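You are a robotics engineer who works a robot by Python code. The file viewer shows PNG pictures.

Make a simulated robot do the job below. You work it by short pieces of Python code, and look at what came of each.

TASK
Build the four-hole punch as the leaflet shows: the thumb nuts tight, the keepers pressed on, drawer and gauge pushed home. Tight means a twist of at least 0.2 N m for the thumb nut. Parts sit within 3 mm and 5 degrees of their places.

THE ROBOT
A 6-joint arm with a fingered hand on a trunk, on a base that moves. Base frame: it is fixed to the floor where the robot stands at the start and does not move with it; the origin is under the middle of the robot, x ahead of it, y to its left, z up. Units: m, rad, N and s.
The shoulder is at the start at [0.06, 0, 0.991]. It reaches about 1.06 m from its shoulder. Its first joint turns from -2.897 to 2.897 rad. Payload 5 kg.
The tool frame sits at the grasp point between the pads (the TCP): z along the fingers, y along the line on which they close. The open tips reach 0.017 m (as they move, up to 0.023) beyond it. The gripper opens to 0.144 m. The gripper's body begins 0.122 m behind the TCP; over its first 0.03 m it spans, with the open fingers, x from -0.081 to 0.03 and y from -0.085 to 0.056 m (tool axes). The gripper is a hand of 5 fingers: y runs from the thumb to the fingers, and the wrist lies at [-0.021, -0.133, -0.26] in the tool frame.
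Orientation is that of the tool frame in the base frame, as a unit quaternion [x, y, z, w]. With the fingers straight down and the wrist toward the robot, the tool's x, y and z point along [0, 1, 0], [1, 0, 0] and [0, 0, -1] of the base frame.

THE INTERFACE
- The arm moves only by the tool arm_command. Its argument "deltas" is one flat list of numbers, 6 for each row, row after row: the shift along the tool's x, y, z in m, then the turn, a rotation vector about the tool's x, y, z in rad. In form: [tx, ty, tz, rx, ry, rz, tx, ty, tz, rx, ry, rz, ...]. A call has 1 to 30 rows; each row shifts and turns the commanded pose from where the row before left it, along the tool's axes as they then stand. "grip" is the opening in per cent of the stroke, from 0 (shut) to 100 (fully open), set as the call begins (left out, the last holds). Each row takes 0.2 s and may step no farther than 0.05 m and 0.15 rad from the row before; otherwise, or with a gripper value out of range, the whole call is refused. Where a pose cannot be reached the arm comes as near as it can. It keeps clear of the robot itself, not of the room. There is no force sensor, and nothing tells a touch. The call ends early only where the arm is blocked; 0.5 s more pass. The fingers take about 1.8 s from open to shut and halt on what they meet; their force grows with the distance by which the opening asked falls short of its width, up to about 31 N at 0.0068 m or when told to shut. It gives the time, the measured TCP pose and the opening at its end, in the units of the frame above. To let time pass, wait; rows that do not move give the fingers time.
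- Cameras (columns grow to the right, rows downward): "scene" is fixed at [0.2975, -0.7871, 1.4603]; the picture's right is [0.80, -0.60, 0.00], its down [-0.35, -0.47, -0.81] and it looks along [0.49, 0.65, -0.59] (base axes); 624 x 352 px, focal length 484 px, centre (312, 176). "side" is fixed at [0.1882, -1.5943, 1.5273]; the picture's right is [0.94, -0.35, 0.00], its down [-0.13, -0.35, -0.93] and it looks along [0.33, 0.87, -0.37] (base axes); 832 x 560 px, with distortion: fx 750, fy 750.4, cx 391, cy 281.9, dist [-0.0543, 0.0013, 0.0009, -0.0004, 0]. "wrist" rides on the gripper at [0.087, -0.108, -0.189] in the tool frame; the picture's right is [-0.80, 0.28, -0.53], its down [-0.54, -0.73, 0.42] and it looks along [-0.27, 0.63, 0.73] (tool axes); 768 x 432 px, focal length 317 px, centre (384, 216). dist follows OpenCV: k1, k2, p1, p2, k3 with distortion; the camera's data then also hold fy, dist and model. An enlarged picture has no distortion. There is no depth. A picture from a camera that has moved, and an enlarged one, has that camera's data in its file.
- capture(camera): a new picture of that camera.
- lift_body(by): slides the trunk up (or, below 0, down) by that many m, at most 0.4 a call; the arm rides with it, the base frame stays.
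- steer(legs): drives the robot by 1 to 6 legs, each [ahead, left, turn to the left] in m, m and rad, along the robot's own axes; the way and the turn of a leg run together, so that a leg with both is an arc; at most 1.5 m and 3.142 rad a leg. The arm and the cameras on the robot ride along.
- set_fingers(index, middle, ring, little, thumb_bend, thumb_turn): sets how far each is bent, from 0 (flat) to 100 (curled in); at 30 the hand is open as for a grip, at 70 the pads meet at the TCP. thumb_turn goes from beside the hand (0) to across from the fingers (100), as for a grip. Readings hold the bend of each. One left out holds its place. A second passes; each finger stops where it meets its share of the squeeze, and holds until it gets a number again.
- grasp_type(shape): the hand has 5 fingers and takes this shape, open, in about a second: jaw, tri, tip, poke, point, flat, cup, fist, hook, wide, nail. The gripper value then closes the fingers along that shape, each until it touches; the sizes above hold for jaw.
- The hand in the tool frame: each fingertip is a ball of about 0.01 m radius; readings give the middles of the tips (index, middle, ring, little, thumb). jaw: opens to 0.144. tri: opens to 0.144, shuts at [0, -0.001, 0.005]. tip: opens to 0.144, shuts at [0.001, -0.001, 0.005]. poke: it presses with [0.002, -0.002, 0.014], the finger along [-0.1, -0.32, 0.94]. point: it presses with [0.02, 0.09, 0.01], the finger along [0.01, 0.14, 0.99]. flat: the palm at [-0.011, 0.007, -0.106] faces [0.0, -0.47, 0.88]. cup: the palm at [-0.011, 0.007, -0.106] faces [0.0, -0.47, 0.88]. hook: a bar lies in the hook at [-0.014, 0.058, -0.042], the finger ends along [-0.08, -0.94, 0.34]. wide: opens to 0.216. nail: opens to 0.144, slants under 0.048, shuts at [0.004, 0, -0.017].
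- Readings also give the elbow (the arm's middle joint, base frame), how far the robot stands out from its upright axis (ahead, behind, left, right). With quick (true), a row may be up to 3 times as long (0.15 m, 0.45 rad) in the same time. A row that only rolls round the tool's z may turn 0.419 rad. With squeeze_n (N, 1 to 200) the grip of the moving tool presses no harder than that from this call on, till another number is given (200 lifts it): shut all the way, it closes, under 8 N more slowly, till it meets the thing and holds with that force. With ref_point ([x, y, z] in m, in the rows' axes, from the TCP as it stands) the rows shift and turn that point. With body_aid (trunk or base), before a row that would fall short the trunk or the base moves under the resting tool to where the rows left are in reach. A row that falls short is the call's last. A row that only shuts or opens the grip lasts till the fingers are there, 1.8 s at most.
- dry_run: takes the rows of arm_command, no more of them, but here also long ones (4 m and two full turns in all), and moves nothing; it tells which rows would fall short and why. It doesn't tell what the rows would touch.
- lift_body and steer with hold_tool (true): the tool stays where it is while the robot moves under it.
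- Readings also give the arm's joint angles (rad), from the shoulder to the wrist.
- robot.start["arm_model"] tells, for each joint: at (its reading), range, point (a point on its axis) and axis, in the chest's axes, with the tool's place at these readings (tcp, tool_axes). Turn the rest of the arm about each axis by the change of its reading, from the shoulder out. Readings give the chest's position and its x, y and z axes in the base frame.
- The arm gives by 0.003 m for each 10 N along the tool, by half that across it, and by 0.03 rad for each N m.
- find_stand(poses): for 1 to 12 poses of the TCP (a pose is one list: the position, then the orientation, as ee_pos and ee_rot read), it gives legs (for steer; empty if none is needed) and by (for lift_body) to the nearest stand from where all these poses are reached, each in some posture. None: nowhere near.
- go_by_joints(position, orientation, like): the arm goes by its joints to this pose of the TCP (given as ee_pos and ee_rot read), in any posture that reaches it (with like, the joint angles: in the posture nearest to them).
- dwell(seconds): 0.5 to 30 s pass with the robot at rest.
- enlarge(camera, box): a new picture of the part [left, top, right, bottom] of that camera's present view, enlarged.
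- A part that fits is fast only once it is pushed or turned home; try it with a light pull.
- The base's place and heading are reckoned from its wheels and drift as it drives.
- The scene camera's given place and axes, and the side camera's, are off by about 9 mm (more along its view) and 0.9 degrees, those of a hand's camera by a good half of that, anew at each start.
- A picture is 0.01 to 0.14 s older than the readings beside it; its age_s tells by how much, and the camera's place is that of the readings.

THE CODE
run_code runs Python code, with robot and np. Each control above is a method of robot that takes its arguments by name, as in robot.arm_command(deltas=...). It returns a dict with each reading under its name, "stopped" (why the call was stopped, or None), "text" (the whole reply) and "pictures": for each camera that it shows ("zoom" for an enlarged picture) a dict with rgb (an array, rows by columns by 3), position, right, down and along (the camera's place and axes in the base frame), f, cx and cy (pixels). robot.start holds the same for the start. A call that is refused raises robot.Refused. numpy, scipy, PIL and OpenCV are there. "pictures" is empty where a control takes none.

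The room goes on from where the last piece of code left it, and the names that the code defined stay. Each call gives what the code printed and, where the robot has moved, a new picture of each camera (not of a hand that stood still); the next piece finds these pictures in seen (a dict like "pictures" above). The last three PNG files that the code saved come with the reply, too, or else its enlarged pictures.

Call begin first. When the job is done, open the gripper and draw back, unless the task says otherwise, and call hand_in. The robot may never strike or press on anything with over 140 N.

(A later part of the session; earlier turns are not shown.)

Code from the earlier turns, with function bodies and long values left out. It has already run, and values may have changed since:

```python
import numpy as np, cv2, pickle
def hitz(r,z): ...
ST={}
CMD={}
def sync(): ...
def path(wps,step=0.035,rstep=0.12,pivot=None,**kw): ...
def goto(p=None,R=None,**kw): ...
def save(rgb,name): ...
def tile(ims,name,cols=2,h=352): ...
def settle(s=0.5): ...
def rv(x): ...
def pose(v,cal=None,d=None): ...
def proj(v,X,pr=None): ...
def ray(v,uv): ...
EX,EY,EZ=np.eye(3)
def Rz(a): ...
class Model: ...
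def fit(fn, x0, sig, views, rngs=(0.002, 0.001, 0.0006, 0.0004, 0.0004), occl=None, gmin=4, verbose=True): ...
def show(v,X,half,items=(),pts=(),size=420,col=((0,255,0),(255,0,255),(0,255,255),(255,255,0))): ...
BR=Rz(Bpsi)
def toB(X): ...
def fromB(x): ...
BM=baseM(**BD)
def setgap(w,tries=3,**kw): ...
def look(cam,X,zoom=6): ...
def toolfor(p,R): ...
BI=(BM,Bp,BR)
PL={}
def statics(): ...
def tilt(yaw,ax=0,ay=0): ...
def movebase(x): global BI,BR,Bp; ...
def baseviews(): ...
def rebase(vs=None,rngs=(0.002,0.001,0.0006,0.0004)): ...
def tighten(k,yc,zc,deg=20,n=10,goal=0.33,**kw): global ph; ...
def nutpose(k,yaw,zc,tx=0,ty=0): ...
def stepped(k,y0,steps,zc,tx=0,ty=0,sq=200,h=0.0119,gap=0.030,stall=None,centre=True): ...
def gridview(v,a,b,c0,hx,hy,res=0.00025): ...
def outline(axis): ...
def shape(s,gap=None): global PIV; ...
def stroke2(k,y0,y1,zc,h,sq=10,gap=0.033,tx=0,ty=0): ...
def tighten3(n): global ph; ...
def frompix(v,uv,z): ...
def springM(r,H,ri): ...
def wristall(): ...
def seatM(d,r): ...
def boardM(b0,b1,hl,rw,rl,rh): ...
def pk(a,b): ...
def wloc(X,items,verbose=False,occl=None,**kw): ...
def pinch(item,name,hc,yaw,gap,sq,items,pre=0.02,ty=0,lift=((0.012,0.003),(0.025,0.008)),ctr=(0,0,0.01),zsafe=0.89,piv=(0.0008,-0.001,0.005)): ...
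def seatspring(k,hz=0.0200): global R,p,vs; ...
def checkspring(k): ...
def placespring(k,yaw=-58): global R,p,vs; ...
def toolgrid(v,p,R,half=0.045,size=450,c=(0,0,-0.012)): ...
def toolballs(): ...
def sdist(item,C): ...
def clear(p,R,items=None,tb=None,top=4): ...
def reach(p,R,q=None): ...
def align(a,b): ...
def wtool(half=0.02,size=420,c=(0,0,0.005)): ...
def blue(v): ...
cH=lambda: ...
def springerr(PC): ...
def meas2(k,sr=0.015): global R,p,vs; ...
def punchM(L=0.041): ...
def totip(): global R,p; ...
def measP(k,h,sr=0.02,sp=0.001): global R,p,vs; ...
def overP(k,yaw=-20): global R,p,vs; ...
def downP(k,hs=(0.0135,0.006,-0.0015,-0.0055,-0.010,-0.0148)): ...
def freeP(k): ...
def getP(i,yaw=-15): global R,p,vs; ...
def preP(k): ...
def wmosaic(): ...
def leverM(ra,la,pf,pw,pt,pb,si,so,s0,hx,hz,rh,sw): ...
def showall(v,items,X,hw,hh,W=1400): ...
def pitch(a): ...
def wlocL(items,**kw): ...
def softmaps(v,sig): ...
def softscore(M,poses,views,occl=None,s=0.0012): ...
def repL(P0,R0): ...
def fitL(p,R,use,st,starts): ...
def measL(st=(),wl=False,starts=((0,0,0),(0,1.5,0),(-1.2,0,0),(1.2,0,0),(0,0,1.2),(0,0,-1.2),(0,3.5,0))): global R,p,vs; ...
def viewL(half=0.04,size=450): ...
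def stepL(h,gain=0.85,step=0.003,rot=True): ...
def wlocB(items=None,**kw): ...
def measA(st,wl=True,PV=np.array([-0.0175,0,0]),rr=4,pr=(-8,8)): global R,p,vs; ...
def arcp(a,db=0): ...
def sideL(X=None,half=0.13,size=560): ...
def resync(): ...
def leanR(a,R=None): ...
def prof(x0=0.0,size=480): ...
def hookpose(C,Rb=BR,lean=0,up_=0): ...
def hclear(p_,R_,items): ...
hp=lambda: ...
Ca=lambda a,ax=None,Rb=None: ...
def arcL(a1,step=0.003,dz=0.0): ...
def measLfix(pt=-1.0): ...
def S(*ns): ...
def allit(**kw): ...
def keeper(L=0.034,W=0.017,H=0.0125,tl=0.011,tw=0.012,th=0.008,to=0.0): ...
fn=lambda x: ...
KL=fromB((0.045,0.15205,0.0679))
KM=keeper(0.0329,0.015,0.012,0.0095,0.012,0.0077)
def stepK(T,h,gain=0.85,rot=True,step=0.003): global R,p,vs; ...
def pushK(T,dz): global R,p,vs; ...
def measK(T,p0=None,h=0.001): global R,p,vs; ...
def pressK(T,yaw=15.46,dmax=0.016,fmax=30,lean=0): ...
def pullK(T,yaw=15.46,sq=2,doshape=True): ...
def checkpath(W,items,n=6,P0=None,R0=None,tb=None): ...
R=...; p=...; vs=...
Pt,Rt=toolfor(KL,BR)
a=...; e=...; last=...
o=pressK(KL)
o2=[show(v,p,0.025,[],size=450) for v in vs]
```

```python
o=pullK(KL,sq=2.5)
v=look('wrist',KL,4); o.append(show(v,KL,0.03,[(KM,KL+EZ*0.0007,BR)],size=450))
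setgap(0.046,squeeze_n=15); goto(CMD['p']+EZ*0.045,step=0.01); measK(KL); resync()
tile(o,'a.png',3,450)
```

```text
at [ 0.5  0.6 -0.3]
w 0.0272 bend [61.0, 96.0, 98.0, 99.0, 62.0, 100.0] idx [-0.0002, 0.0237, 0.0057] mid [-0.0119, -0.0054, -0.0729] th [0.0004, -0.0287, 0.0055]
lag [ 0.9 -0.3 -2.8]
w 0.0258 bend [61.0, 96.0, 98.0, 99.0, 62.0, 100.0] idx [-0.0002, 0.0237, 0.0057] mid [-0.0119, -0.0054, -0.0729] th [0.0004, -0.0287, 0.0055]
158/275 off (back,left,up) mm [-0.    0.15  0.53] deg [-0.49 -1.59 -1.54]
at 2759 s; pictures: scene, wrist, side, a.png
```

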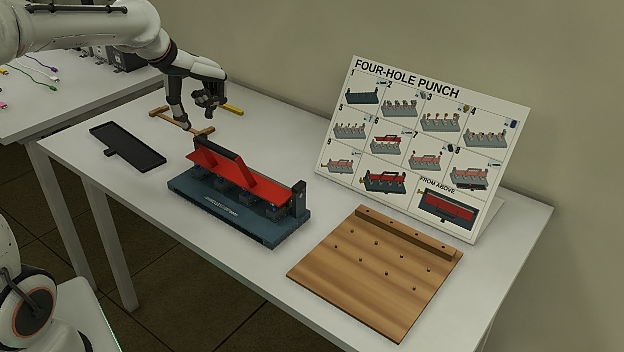

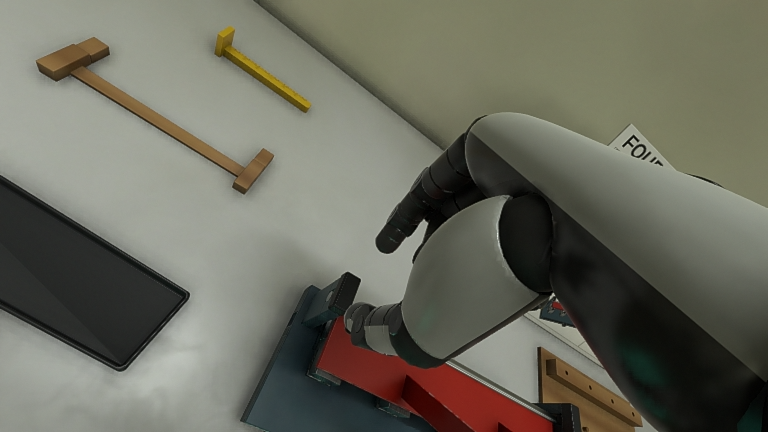

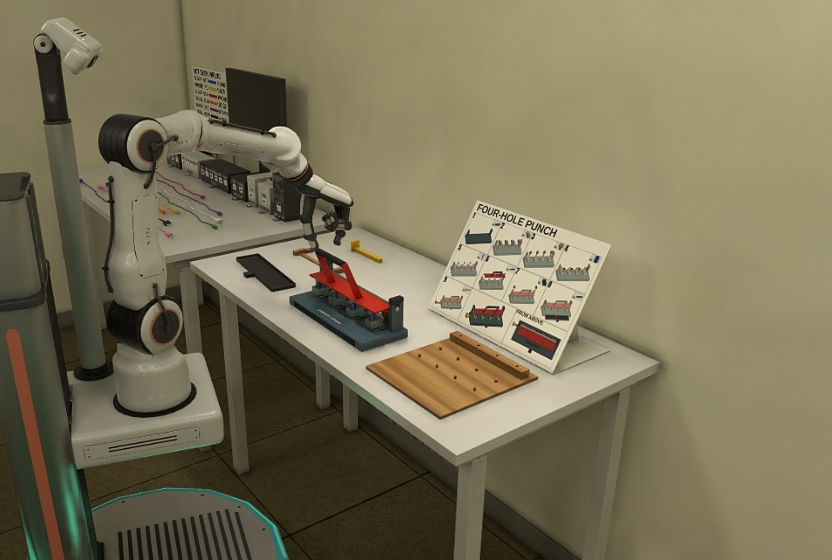

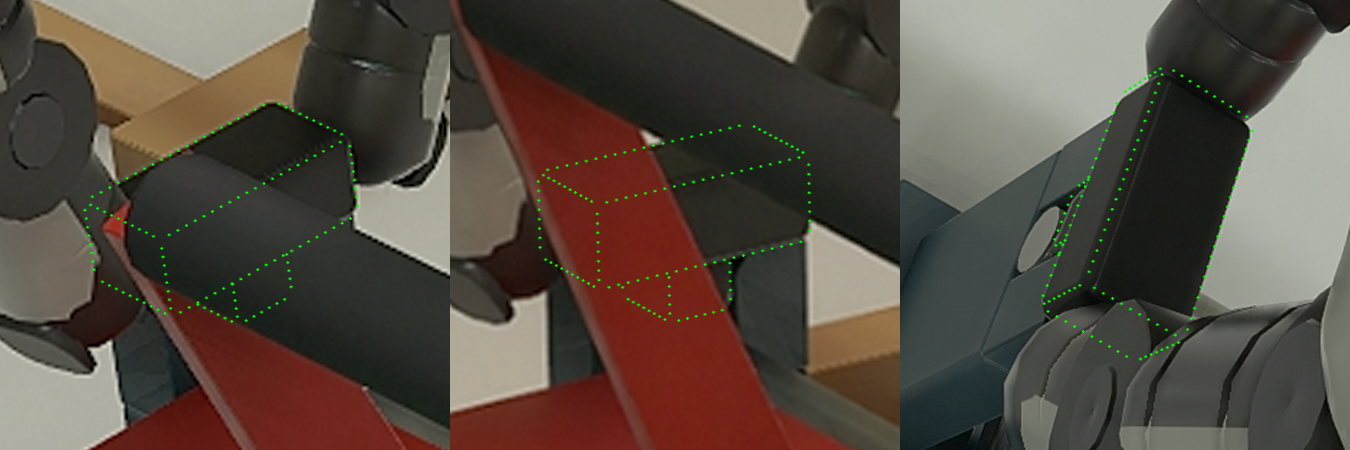

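```python
sync(); goto(CMD['p']+EZ*0.07); settle()
wlocB(verbose=True)
DW=[wmosaic()]
D0=np.array([0.555,0.40,0.757]); G0=np.array([0.88,0.42,0.76])
DV=[look('scene',D0,4),look('side',D0,6)]; GV=[look('scene',G0,6),look('side',G0,6)]
print([v['rgb'].shape for v in DV+GV+DW], DW[0].keys())
save(DV[0]['rgb'],'a.png'); save(DV[1]['rgb'],'b.png'); save(DW[0]['rgb'],'c.png')
```

```text
loc d [ 0.31  0.62 -0.8 ] [0.01 0.01 0.07] 411/593
[(352, 624, 3), (563, 832, 3), (352, 624, 3), (563, 832, 3), (1296, 1536, 3)] dict_keys(['f', 'cx', 'cy', 'rgb', 'cam', 'p0', 'R0', 't', 'tcp', 'tR', 'cmd', 'q', 'balls'])
at 2761 s; pictures: scene, wrist, side, a.png, b.png, c.png
```

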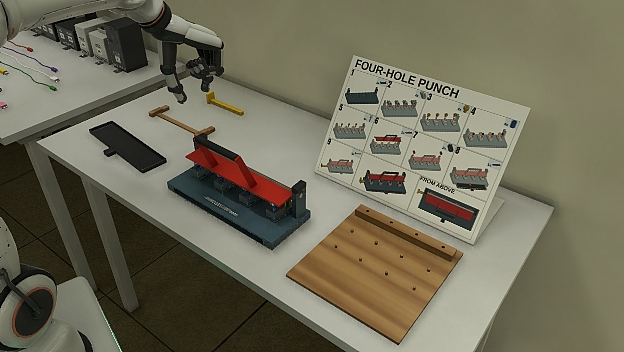

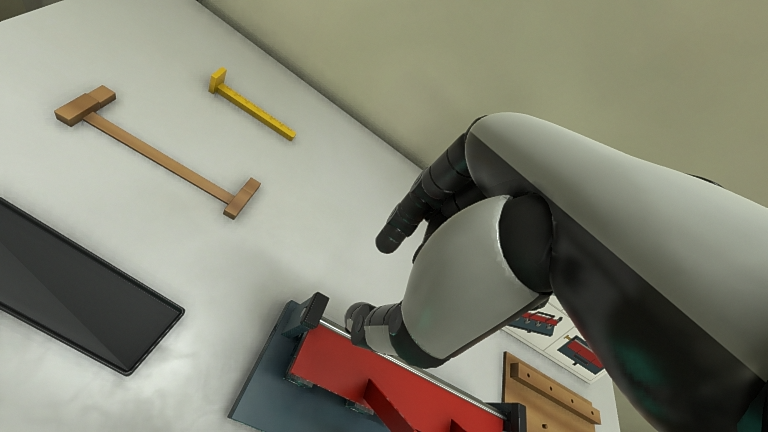

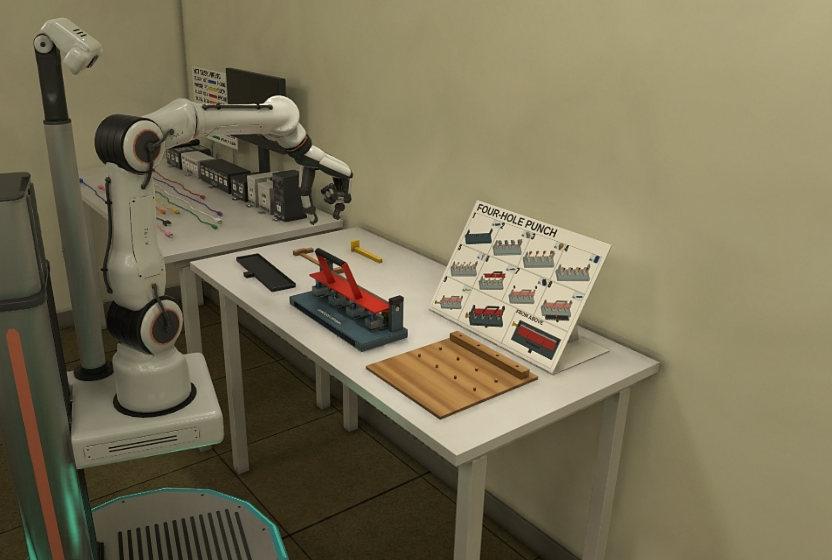

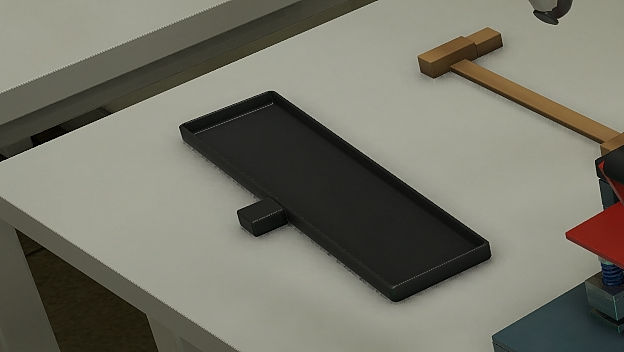

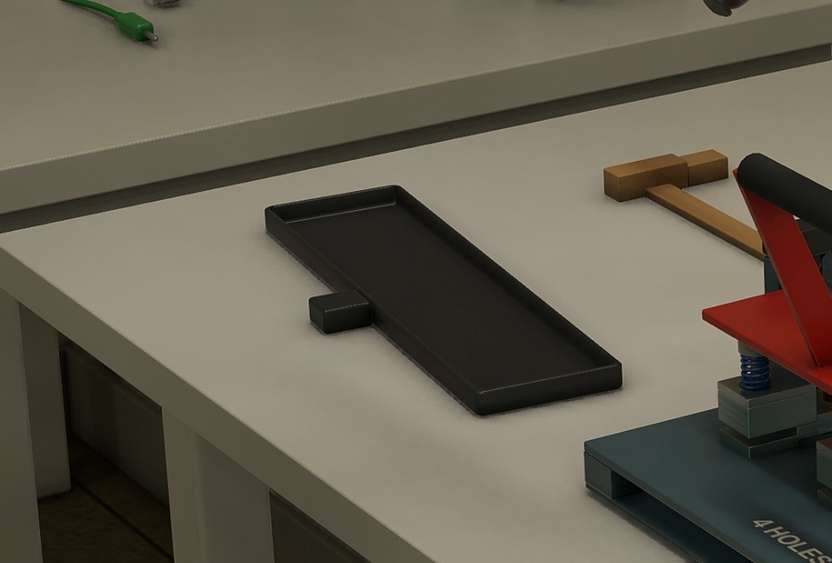

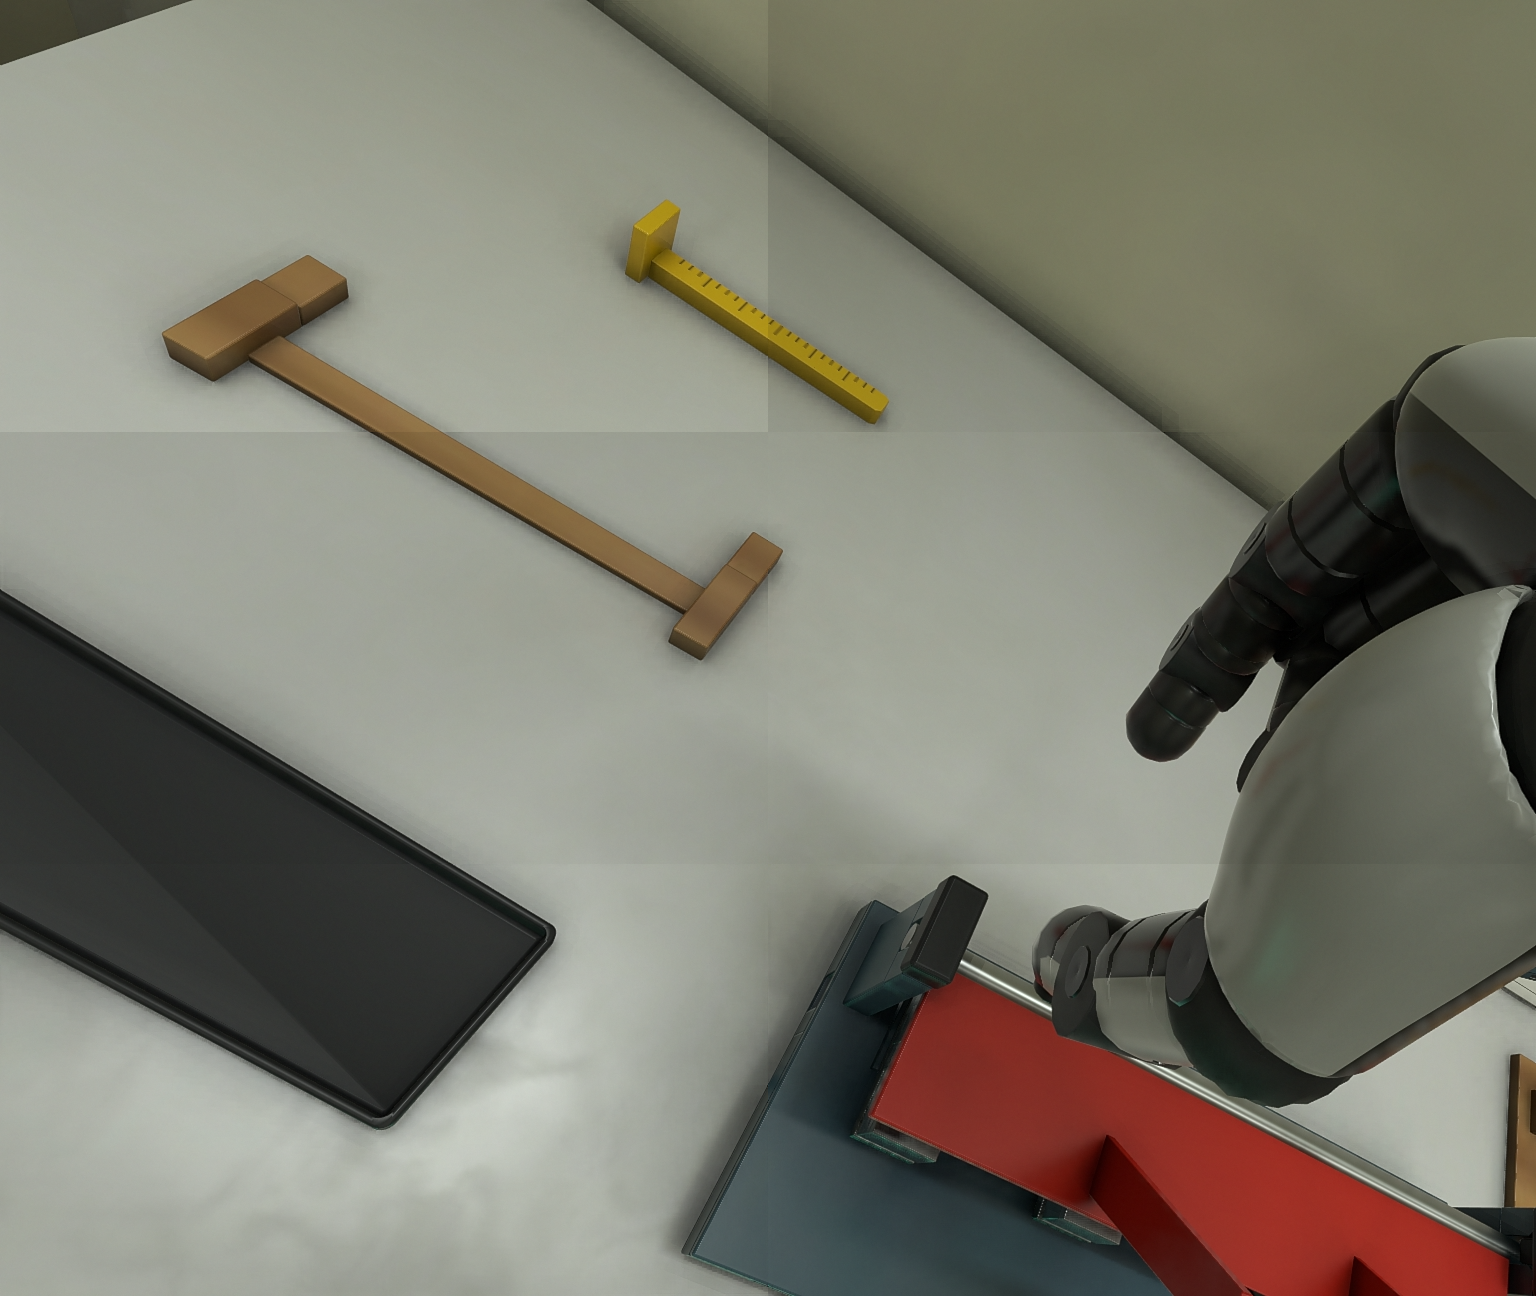

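```python
W=[(np.array([0.60,0.33,0.93]),tilt(25))]
checkpath(W,allit()); path(W); settle(); DW.append(wmosaic())
W=[(np.array([0.66,0.31,0.87]),tilt(-35)),(np.array([0.68,0.27,0.82]),tilt(-80))]
checkpath(W,allit()); path(W); settle()
H0=fromB((0.04,0.165,-0.012))
w=wlocB(verbose=True); HV=[look('wrist',H0,4)]; HV[0]['d']=w[0]['d']
save(DW[-1]['rgb'],'a.png'); tile([show(HV[0],H0,0.05,[BI],size=700),show(HV[0],H0,0.05,[],size=700)],'b.png',2,700)
```

```text
(99.1, 'kL', (1, 33, 5)) err 0.0000 [-0.97  0.11  0.    1.67 -0.68  0.97  0.47]
(103.3, 'table', (1, 33, 5)) err 0.0000 [-1.    0.49  0.    1.31 -1.17  1.7   1.22]
(33.1, 'kL', (3, 54, -42)) err 0.0000 [-0.91  0.79  0.    0.96 -1.34  2.32  1.43]
 loc d [-0.13 -0.01  0.46] [ 0.05 -0.01 -0.02] 386/634
at 2767 s; pictures: scene, wrist, side, a.png, b.png
```

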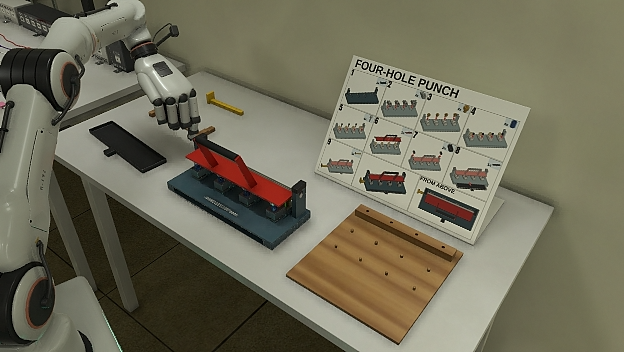

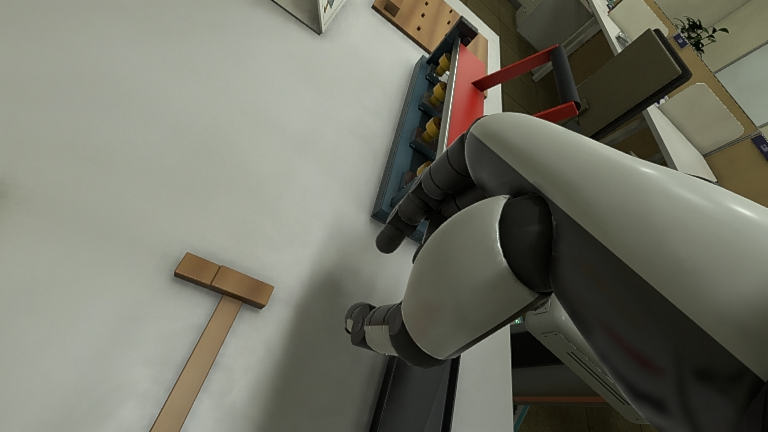

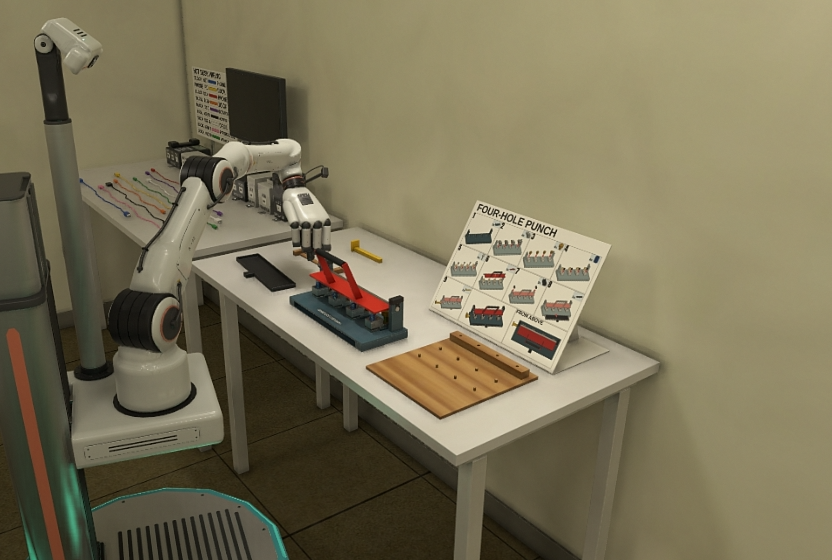

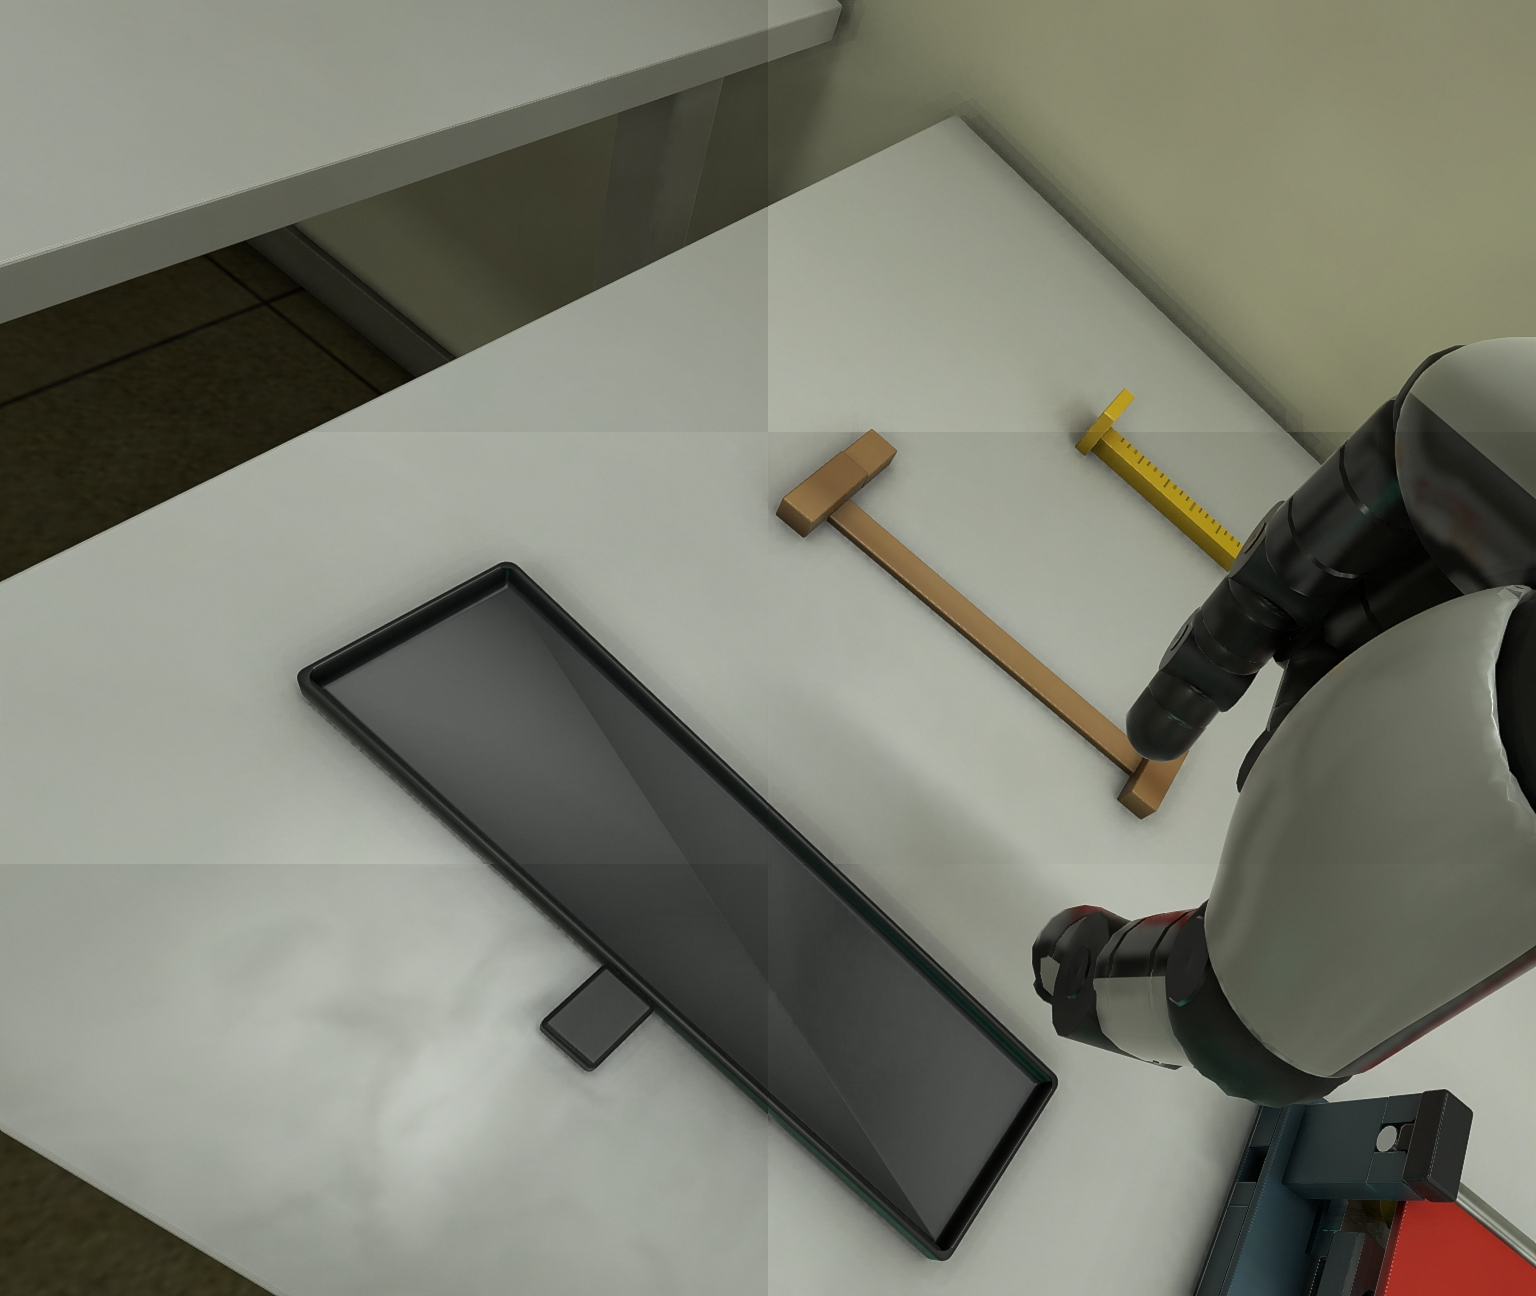

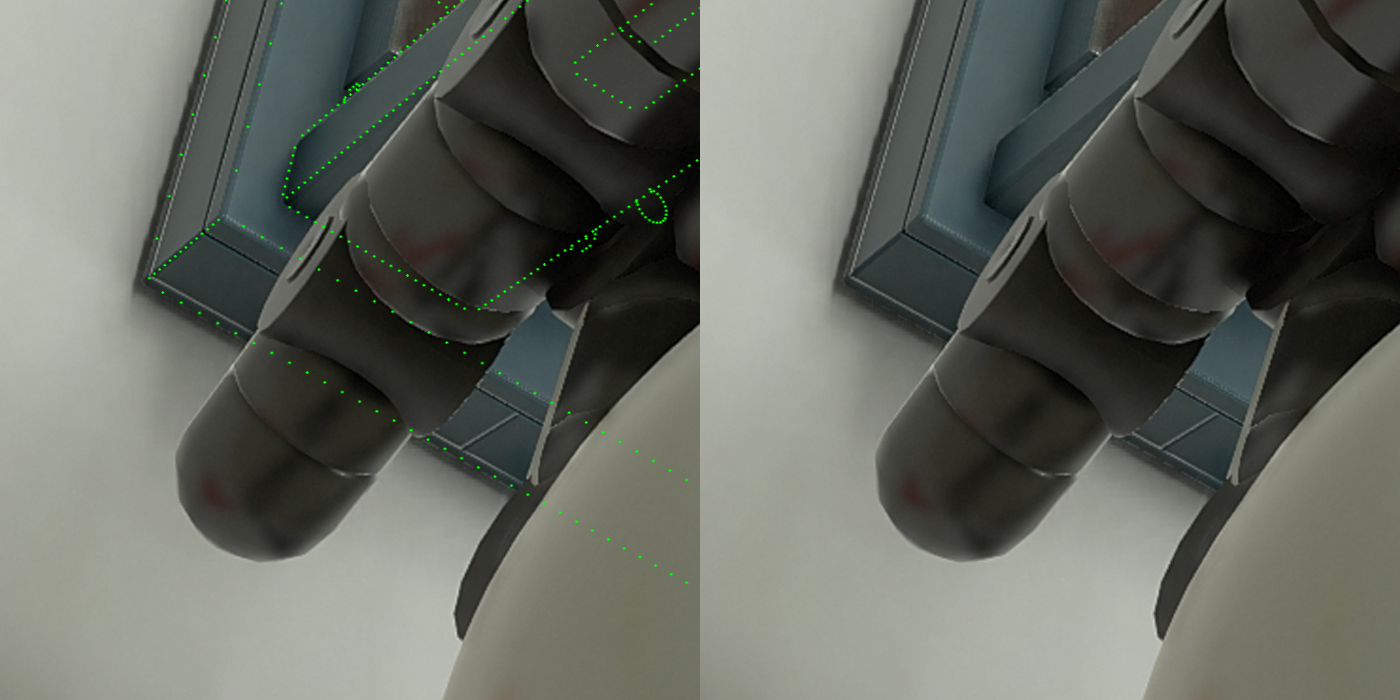

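```python
W=[(CMD['p']+BR@np.array([-0.075,0.01,-0.015]),tilt(-80))]
checkpath(W,allit()); path(W); settle()
w=wlocB(verbose=True); HV=[look('wrist',H0,5)]; HV[0]['d']=w[0]['d']
tile([show(HV[0],H0,0.035,[BI],size=700),show(HV[0],H0,0.035,[],size=700)],'b.png',2,700)
```

```text
(32.7, 'kL', (3, 54, -42)) err 0.0000 [-0.99  0.6   0.    1.29 -1.18  2.15  1.67]
 loc d [ 0.73 -0.13  0.07] [-0.04  0.05  0.01] 426/615
at 2769 s; pictures: scene, wrist, side, b.png
```

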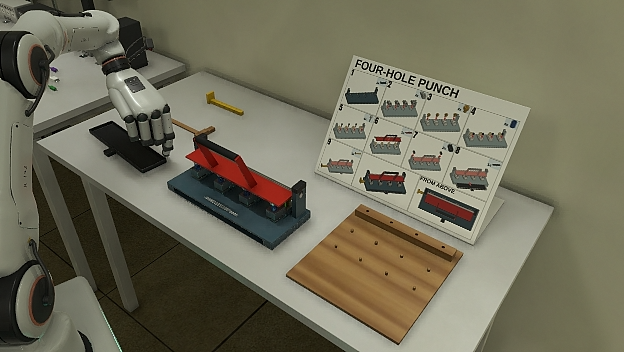

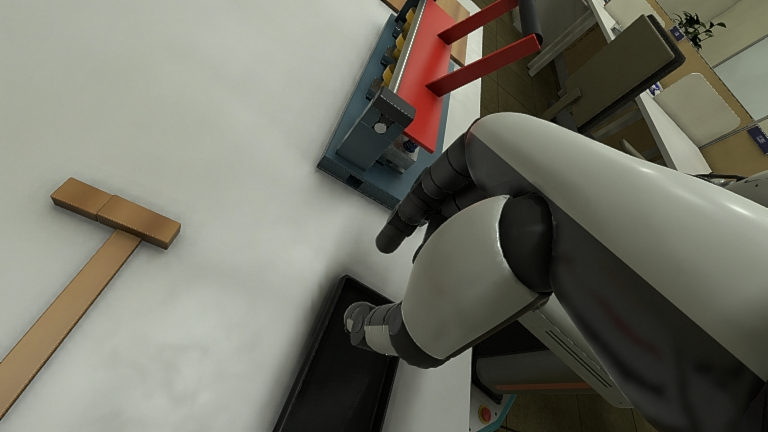

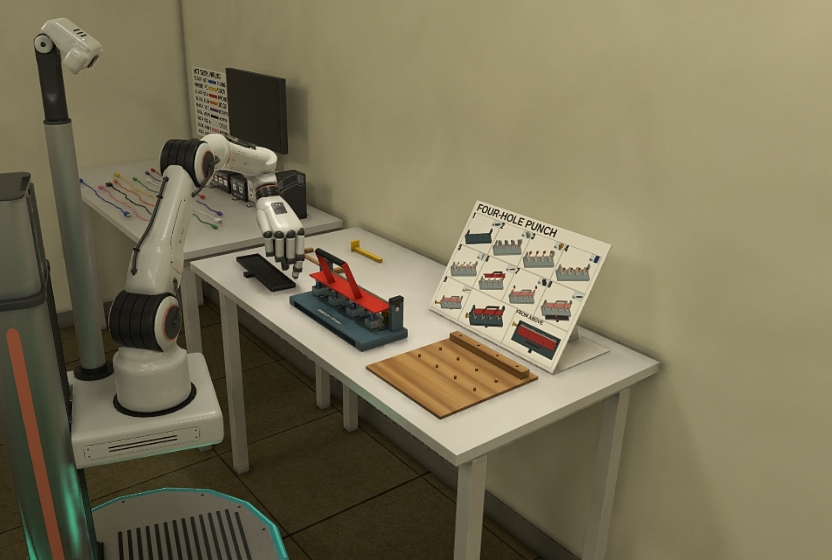

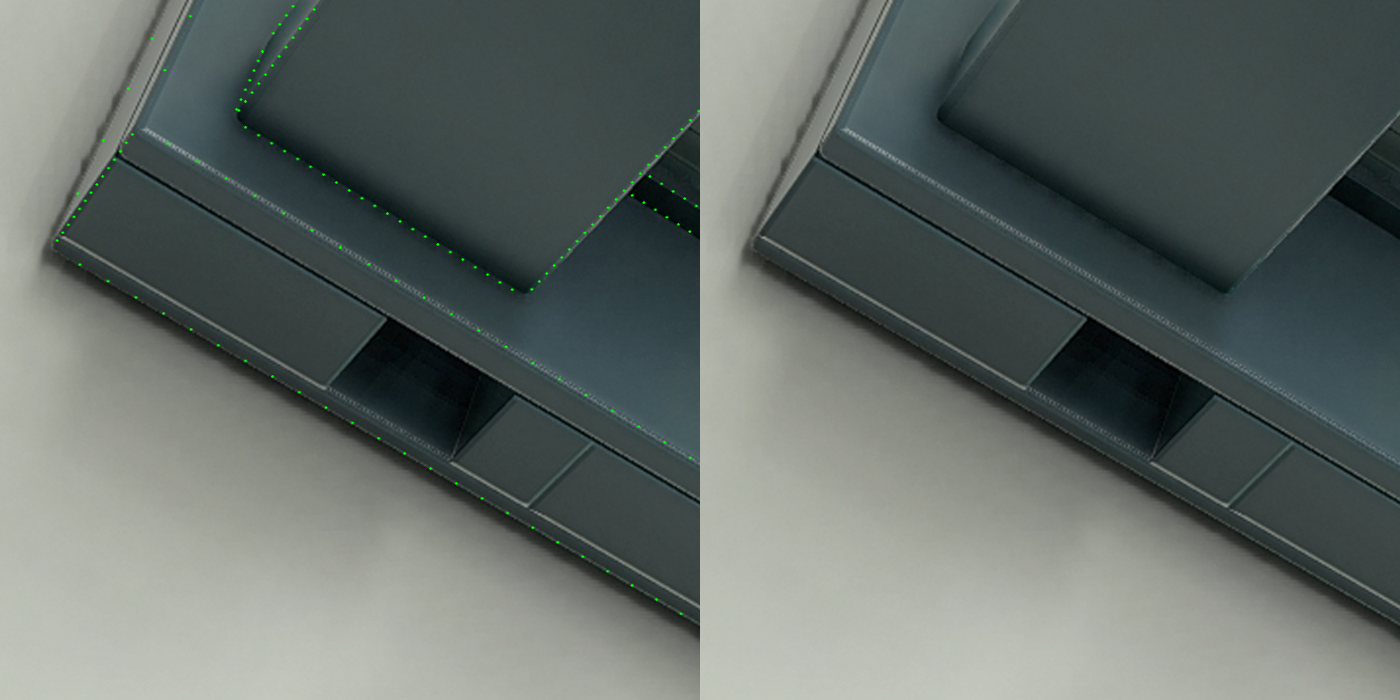

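```python
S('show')
def unshow(v,X,half,size,uv):
    pr=pose(v); c=proj(v,np.array([X]),pr)[0]; h=half*v['f']/((X-pr[0])@pr[1][:,2]); return c+(np.array(uv,float)-size/2)*h/(size/2)
def hitplane(r,P,n): o,d=r; return o+d*((P-o)@n)/(d@n)
for uv in ((386,317),(513,396),(453,459),(328,387),(590,443),(530,506),(120,154),(57,240)):
    print(uv,(toB(hitplane(ray(HV[0],unshow(HV[0],H0,0.035,700,uv)),H0,BR[:,1]))*1000).round(1))
v=DW[1]
for uv in ((298,676),(510,562),(1058,1080),(945,1258),(606,966),(653,1009),(590,1070),(540,1027)):
    X=hitz(ray(v,uv),0.764); print(uv,X.round(4),(toB(X)*1000).round(1))
for uv,z in (((632,225),0.7827),((668,200),0.7827),((679,208),0.7827),((644,234),0.7827),((626,273),0.75),((638,281),0.75),((889,402),0.762),((879,411),0.762),((876,423),0.75),((652,263),0.764)):
    X=hitz(ray(DW[0],uv),z); print(uv,X.round(4),(toB(X)*1000).round(1))
```

```text
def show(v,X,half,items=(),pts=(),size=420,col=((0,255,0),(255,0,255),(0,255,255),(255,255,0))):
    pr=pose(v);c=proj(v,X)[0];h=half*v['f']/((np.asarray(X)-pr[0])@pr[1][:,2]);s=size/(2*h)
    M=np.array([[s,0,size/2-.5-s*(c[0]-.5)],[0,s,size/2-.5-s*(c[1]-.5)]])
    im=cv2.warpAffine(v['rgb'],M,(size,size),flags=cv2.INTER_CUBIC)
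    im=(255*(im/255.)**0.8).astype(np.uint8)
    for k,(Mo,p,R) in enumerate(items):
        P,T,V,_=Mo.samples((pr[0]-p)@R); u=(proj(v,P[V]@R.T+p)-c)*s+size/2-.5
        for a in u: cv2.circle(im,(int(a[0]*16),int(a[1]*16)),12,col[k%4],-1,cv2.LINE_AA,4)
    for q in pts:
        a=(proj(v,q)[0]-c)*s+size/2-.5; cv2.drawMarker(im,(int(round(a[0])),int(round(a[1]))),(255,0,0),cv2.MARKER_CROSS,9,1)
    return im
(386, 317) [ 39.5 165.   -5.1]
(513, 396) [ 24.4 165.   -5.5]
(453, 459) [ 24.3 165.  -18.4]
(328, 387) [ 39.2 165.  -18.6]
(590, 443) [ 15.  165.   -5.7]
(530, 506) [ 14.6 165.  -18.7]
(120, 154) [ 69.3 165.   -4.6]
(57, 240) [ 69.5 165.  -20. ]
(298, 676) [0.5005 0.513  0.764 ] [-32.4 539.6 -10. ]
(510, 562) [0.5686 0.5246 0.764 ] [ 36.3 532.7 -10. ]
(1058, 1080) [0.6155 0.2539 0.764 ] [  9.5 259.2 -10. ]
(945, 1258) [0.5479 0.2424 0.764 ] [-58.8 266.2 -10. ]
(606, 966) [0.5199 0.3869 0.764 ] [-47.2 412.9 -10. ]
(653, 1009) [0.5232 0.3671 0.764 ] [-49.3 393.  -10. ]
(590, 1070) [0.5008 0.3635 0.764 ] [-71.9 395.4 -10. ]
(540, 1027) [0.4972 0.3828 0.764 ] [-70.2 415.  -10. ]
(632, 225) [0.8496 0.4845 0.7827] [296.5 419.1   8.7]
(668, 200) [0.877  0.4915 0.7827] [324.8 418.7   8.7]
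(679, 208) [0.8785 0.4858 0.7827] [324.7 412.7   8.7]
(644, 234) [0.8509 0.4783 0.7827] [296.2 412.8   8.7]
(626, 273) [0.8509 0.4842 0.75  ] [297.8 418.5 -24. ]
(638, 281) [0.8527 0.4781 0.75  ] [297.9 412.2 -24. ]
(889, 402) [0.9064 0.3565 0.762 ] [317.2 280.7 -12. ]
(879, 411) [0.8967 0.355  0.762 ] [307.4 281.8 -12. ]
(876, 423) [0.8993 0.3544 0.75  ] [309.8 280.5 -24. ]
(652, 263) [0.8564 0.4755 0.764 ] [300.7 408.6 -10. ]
at 2769 s; pictures: none, as the robot has not moved
```

```python
def drawer(W=0.275,D=0.069,H=0.012,t=0.003,kw=0.020,kl=0.023,kh=0.012,k0=0.0):
    # origin: front face, middle, underside; x to the back
    M=Model().box((0,-W/2,0),(D,W/2,H)).box((-kl,-kw/2,k0),(0,kw/2,k0+kh),skip=('X',))
    return M
Pd=np.array([0.5228,0.3772,0.750]); yd=np.arctan2(0.5686-0.6155,-(0.5246-0.2539))+np.pi; yd=np.radians(9.9)
fn=lambda x:(drawer(x[3],x[4],x[5],0.003,*x[6:10]),np.array([x[0],x[1],0.750]),Rz(x[2]))
DV2=DV+DW
x=fit(fn,np.r_[Pd[:2],yd,0.275,0.069,0.012,0.02,0.023,0.012,0.0],np.r_[0.002,0.002,0.02,[0.002]*7],DV2,rngs=(0.003,0.002,0.0015,0.001,0.0007),occl=statics())
print(x[:2],np.degrees(x[2]),(x[3:]*1000).round(2)); DI=fn(x); DX=x.copy()
def gauge(L=0.131,w=0.0125,h=0.0115,pt=0.006,pw=0.028,ph=0.032,z0=0.002):
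    # origin: on the bar's axis at the plate's inner face; y outward (left)
    return Model().box((-w/2,-L,-h/2),(w/2,0,h/2),skip=('Y',)).box((-pw/2,0,-h/2-z0),(pw/2,pt,-h/2-z0+ph))
def gpose(x):
    L,w,h,pt,pw,ph,z0=x[4:11]; a=np.arctan2(z0,L)
    R_=Rz(x[2])@rv(np.array([a,0,0])); return gauge(*x[4:11]),np.array([x[0],x[1],0.750+x[3]+z0+h/2]),R_
GV2=GV+DW
x=fit(gpose,np.r_[0.8647,0.4820,np.radians(15.2),0,0.131,0.0125,0.0115,0.006,0.028,0.032,0.002],np.r_[0.002,0.002,0.02,0.0005,[0.002]*7],GV2,rngs=(0.003,0.002,0.0015,0.001,0.0007,0.0005),occl=statics())
print(x[:2],np.degrees(x[2]),(x[3:]*1000).round(2)); GI=gpose(x); GX=x.copy()
def cp(it,q): return it[1]+it[2]@np.array(q)
ims=[show(v,cp(DI,q),0.04,[DI],size=380) for q in ((0.0,0,0.006),(0.035,-0.135,0.006)) for v in (DV[0],DV[1],DW[1])]
ims+=[show(v,cp(GI,q),0.03,[GI],size=380) for q in ((0.0,-0.005,0.006),(0,-0.12,0.0)) for v in (GV[0],GV[1],DW[0])]
tile(ims,'a.png',3,380)
```

```text
fit [('scene', '147/349', 0.28), ('side', '195/347', 0.19), ('wrist', '121/140', 0.05), ('wrist', '168/286', 0.18)]
[0.5239 0.3775] 9.764075515451353 [275.29  70.94  12.64  21.51  24.71  11.1    0.88]
 fit [('scene', '228/265', 0.09), ('side', '222/266', 0.1), ('wrist', '52/268', 0.49), ('wrist', '77/188', 0.83)]
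[0.8642 0.4801] 16.927557979759044 [ -0.16 130.12  13.47  11.76   7.75  26.93  33.35   0.02]
at 2769 s; pictures: a.png
```

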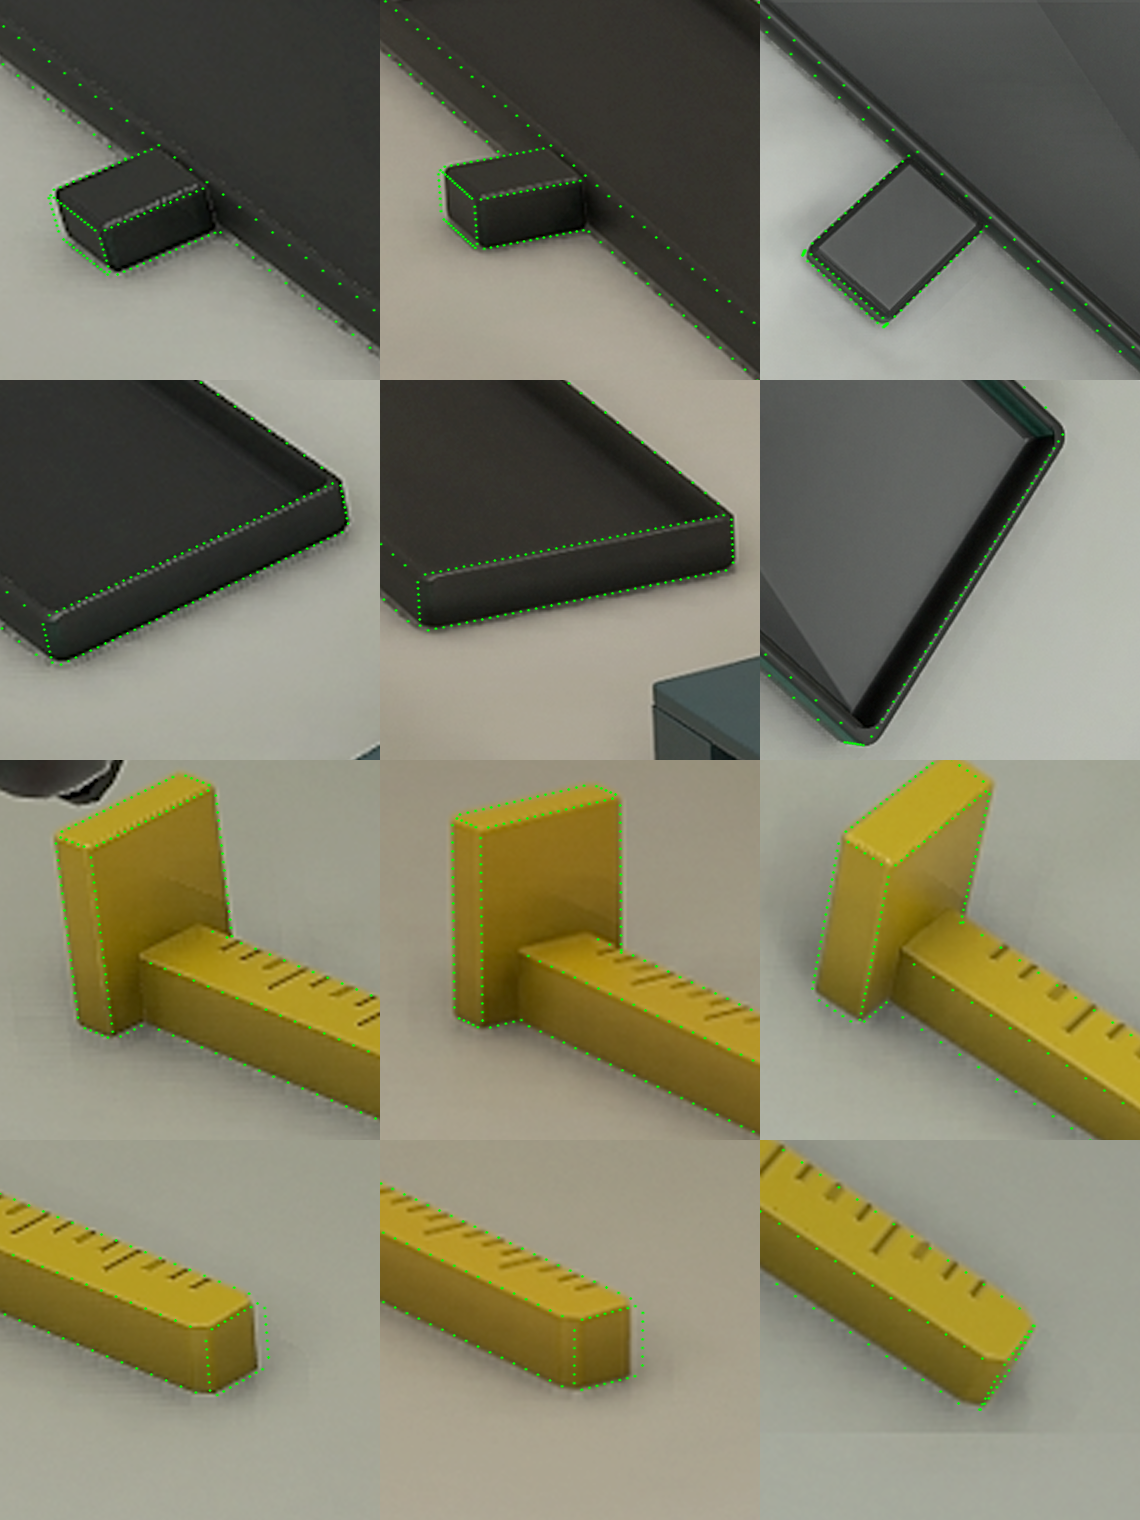

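```python
goto(CMD['p']+EZ*0.08); settle()
vb=rebase()
ims=[];SV=[]
for s in (1,-1):
    X=fromB((-0.06,s*0.145,-0.012))
    for c in ('scene','side'):
        v=look(c,X,6); SV.append((v,X)); ims.append(show(v,X,0.03,[BI],size=600))
tile(ims,'a.png',2,600)
print([(np.round(lo*1000,1),np.round(hi*1000,1)) for lo,hi in BM.b]); print([(np.round(a*1000,1),np.round(b*1000,1)) for a,b,n in BM.e if n is None or abs(a[0]+0.06)<0.001 and abs(b[0]+0.06)<0.001])
```

```text
base step [ 0.02 -0.03] -0.03 total [-1.87  0.57] (np.int64(1547), np.int64(2317))
[(array([ -59.9, -164.9,  -21.6]), array([ 69.4, 164.9,   0. ])), (array([  28.3, -157.8,    0. ]), array([  61.7, -146.3,   49.2])), (array([  28.3, -157.8,   49.2]), array([  39.3, -146.3,   67.9])), (array([  50.7, -157.8,   49.2]), array([  61.7, -146.3,   67.9])), (array([ 28.3, 146.3,   0. ]), array([ 61.7, 157.8,  49.2])), (array([ 28.3, 146.3,  49.2]), array([ 39.3, 157.8,  67.9])), (array([ 50.7, 146.3,  49.2]), array([ 61.7, 157.8,  67.9])), (array([ 12. , 103.1,   0. ]), array([ 55.9, 106.7,   3.6])), (array([ 12. , 133.3,   0. ]), array([ 55.9, 136.9,   3.6])), (array([12. , 23.1,  0. ]), array([55.9, 26.7,  3.6])), (array([12. , 53.3,  0. ]), array([55.9, 56.9,  3.6])), (array([ 12. , -56.9,   0. ]), array([ 55.9, -53.3,   3.6])), (array([ 12. , -26.7,   0. ]), array([ 55.9, -23.1,   3.6])), (array([  12. , -136.9,    0. ]), array([  55.9, -133.3,    3.6])), (array([  12. , -106.7,    0. ]), array([  55.9, -103.1,    3.6]))]
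[(array([ -59.9, -164.9,  -21.6]), array([-59.9, 164.9, -21.6])), (array([ -59.9, -164.9,    0. ]), array([-59.9, 164.9,   0. ])), (array([ -59.9, -164.9,  -21.6]), array([ -59.9, -164.9,    0. ])), (array([-59.9, 164.9, -21.6]), array([-59.9, 164.9,   0. ])), (array([ -59.9, -141. ,   -5. ]), array([ -59.9, -141. ,  -21.4])), (array([-59.9, 141. ,  -5. ]), array([-59.9, 141. , -21.4])), (array([ -59.9, -141. ,   -5. ]), array([-59.9, 141. ,  -5. ])), (array([ -59.9, -141. ,  -21.4]), array([-59.9, 141. , -21.4]))]
at 2771 s; pictures: scene, wrist, side, a.png
```

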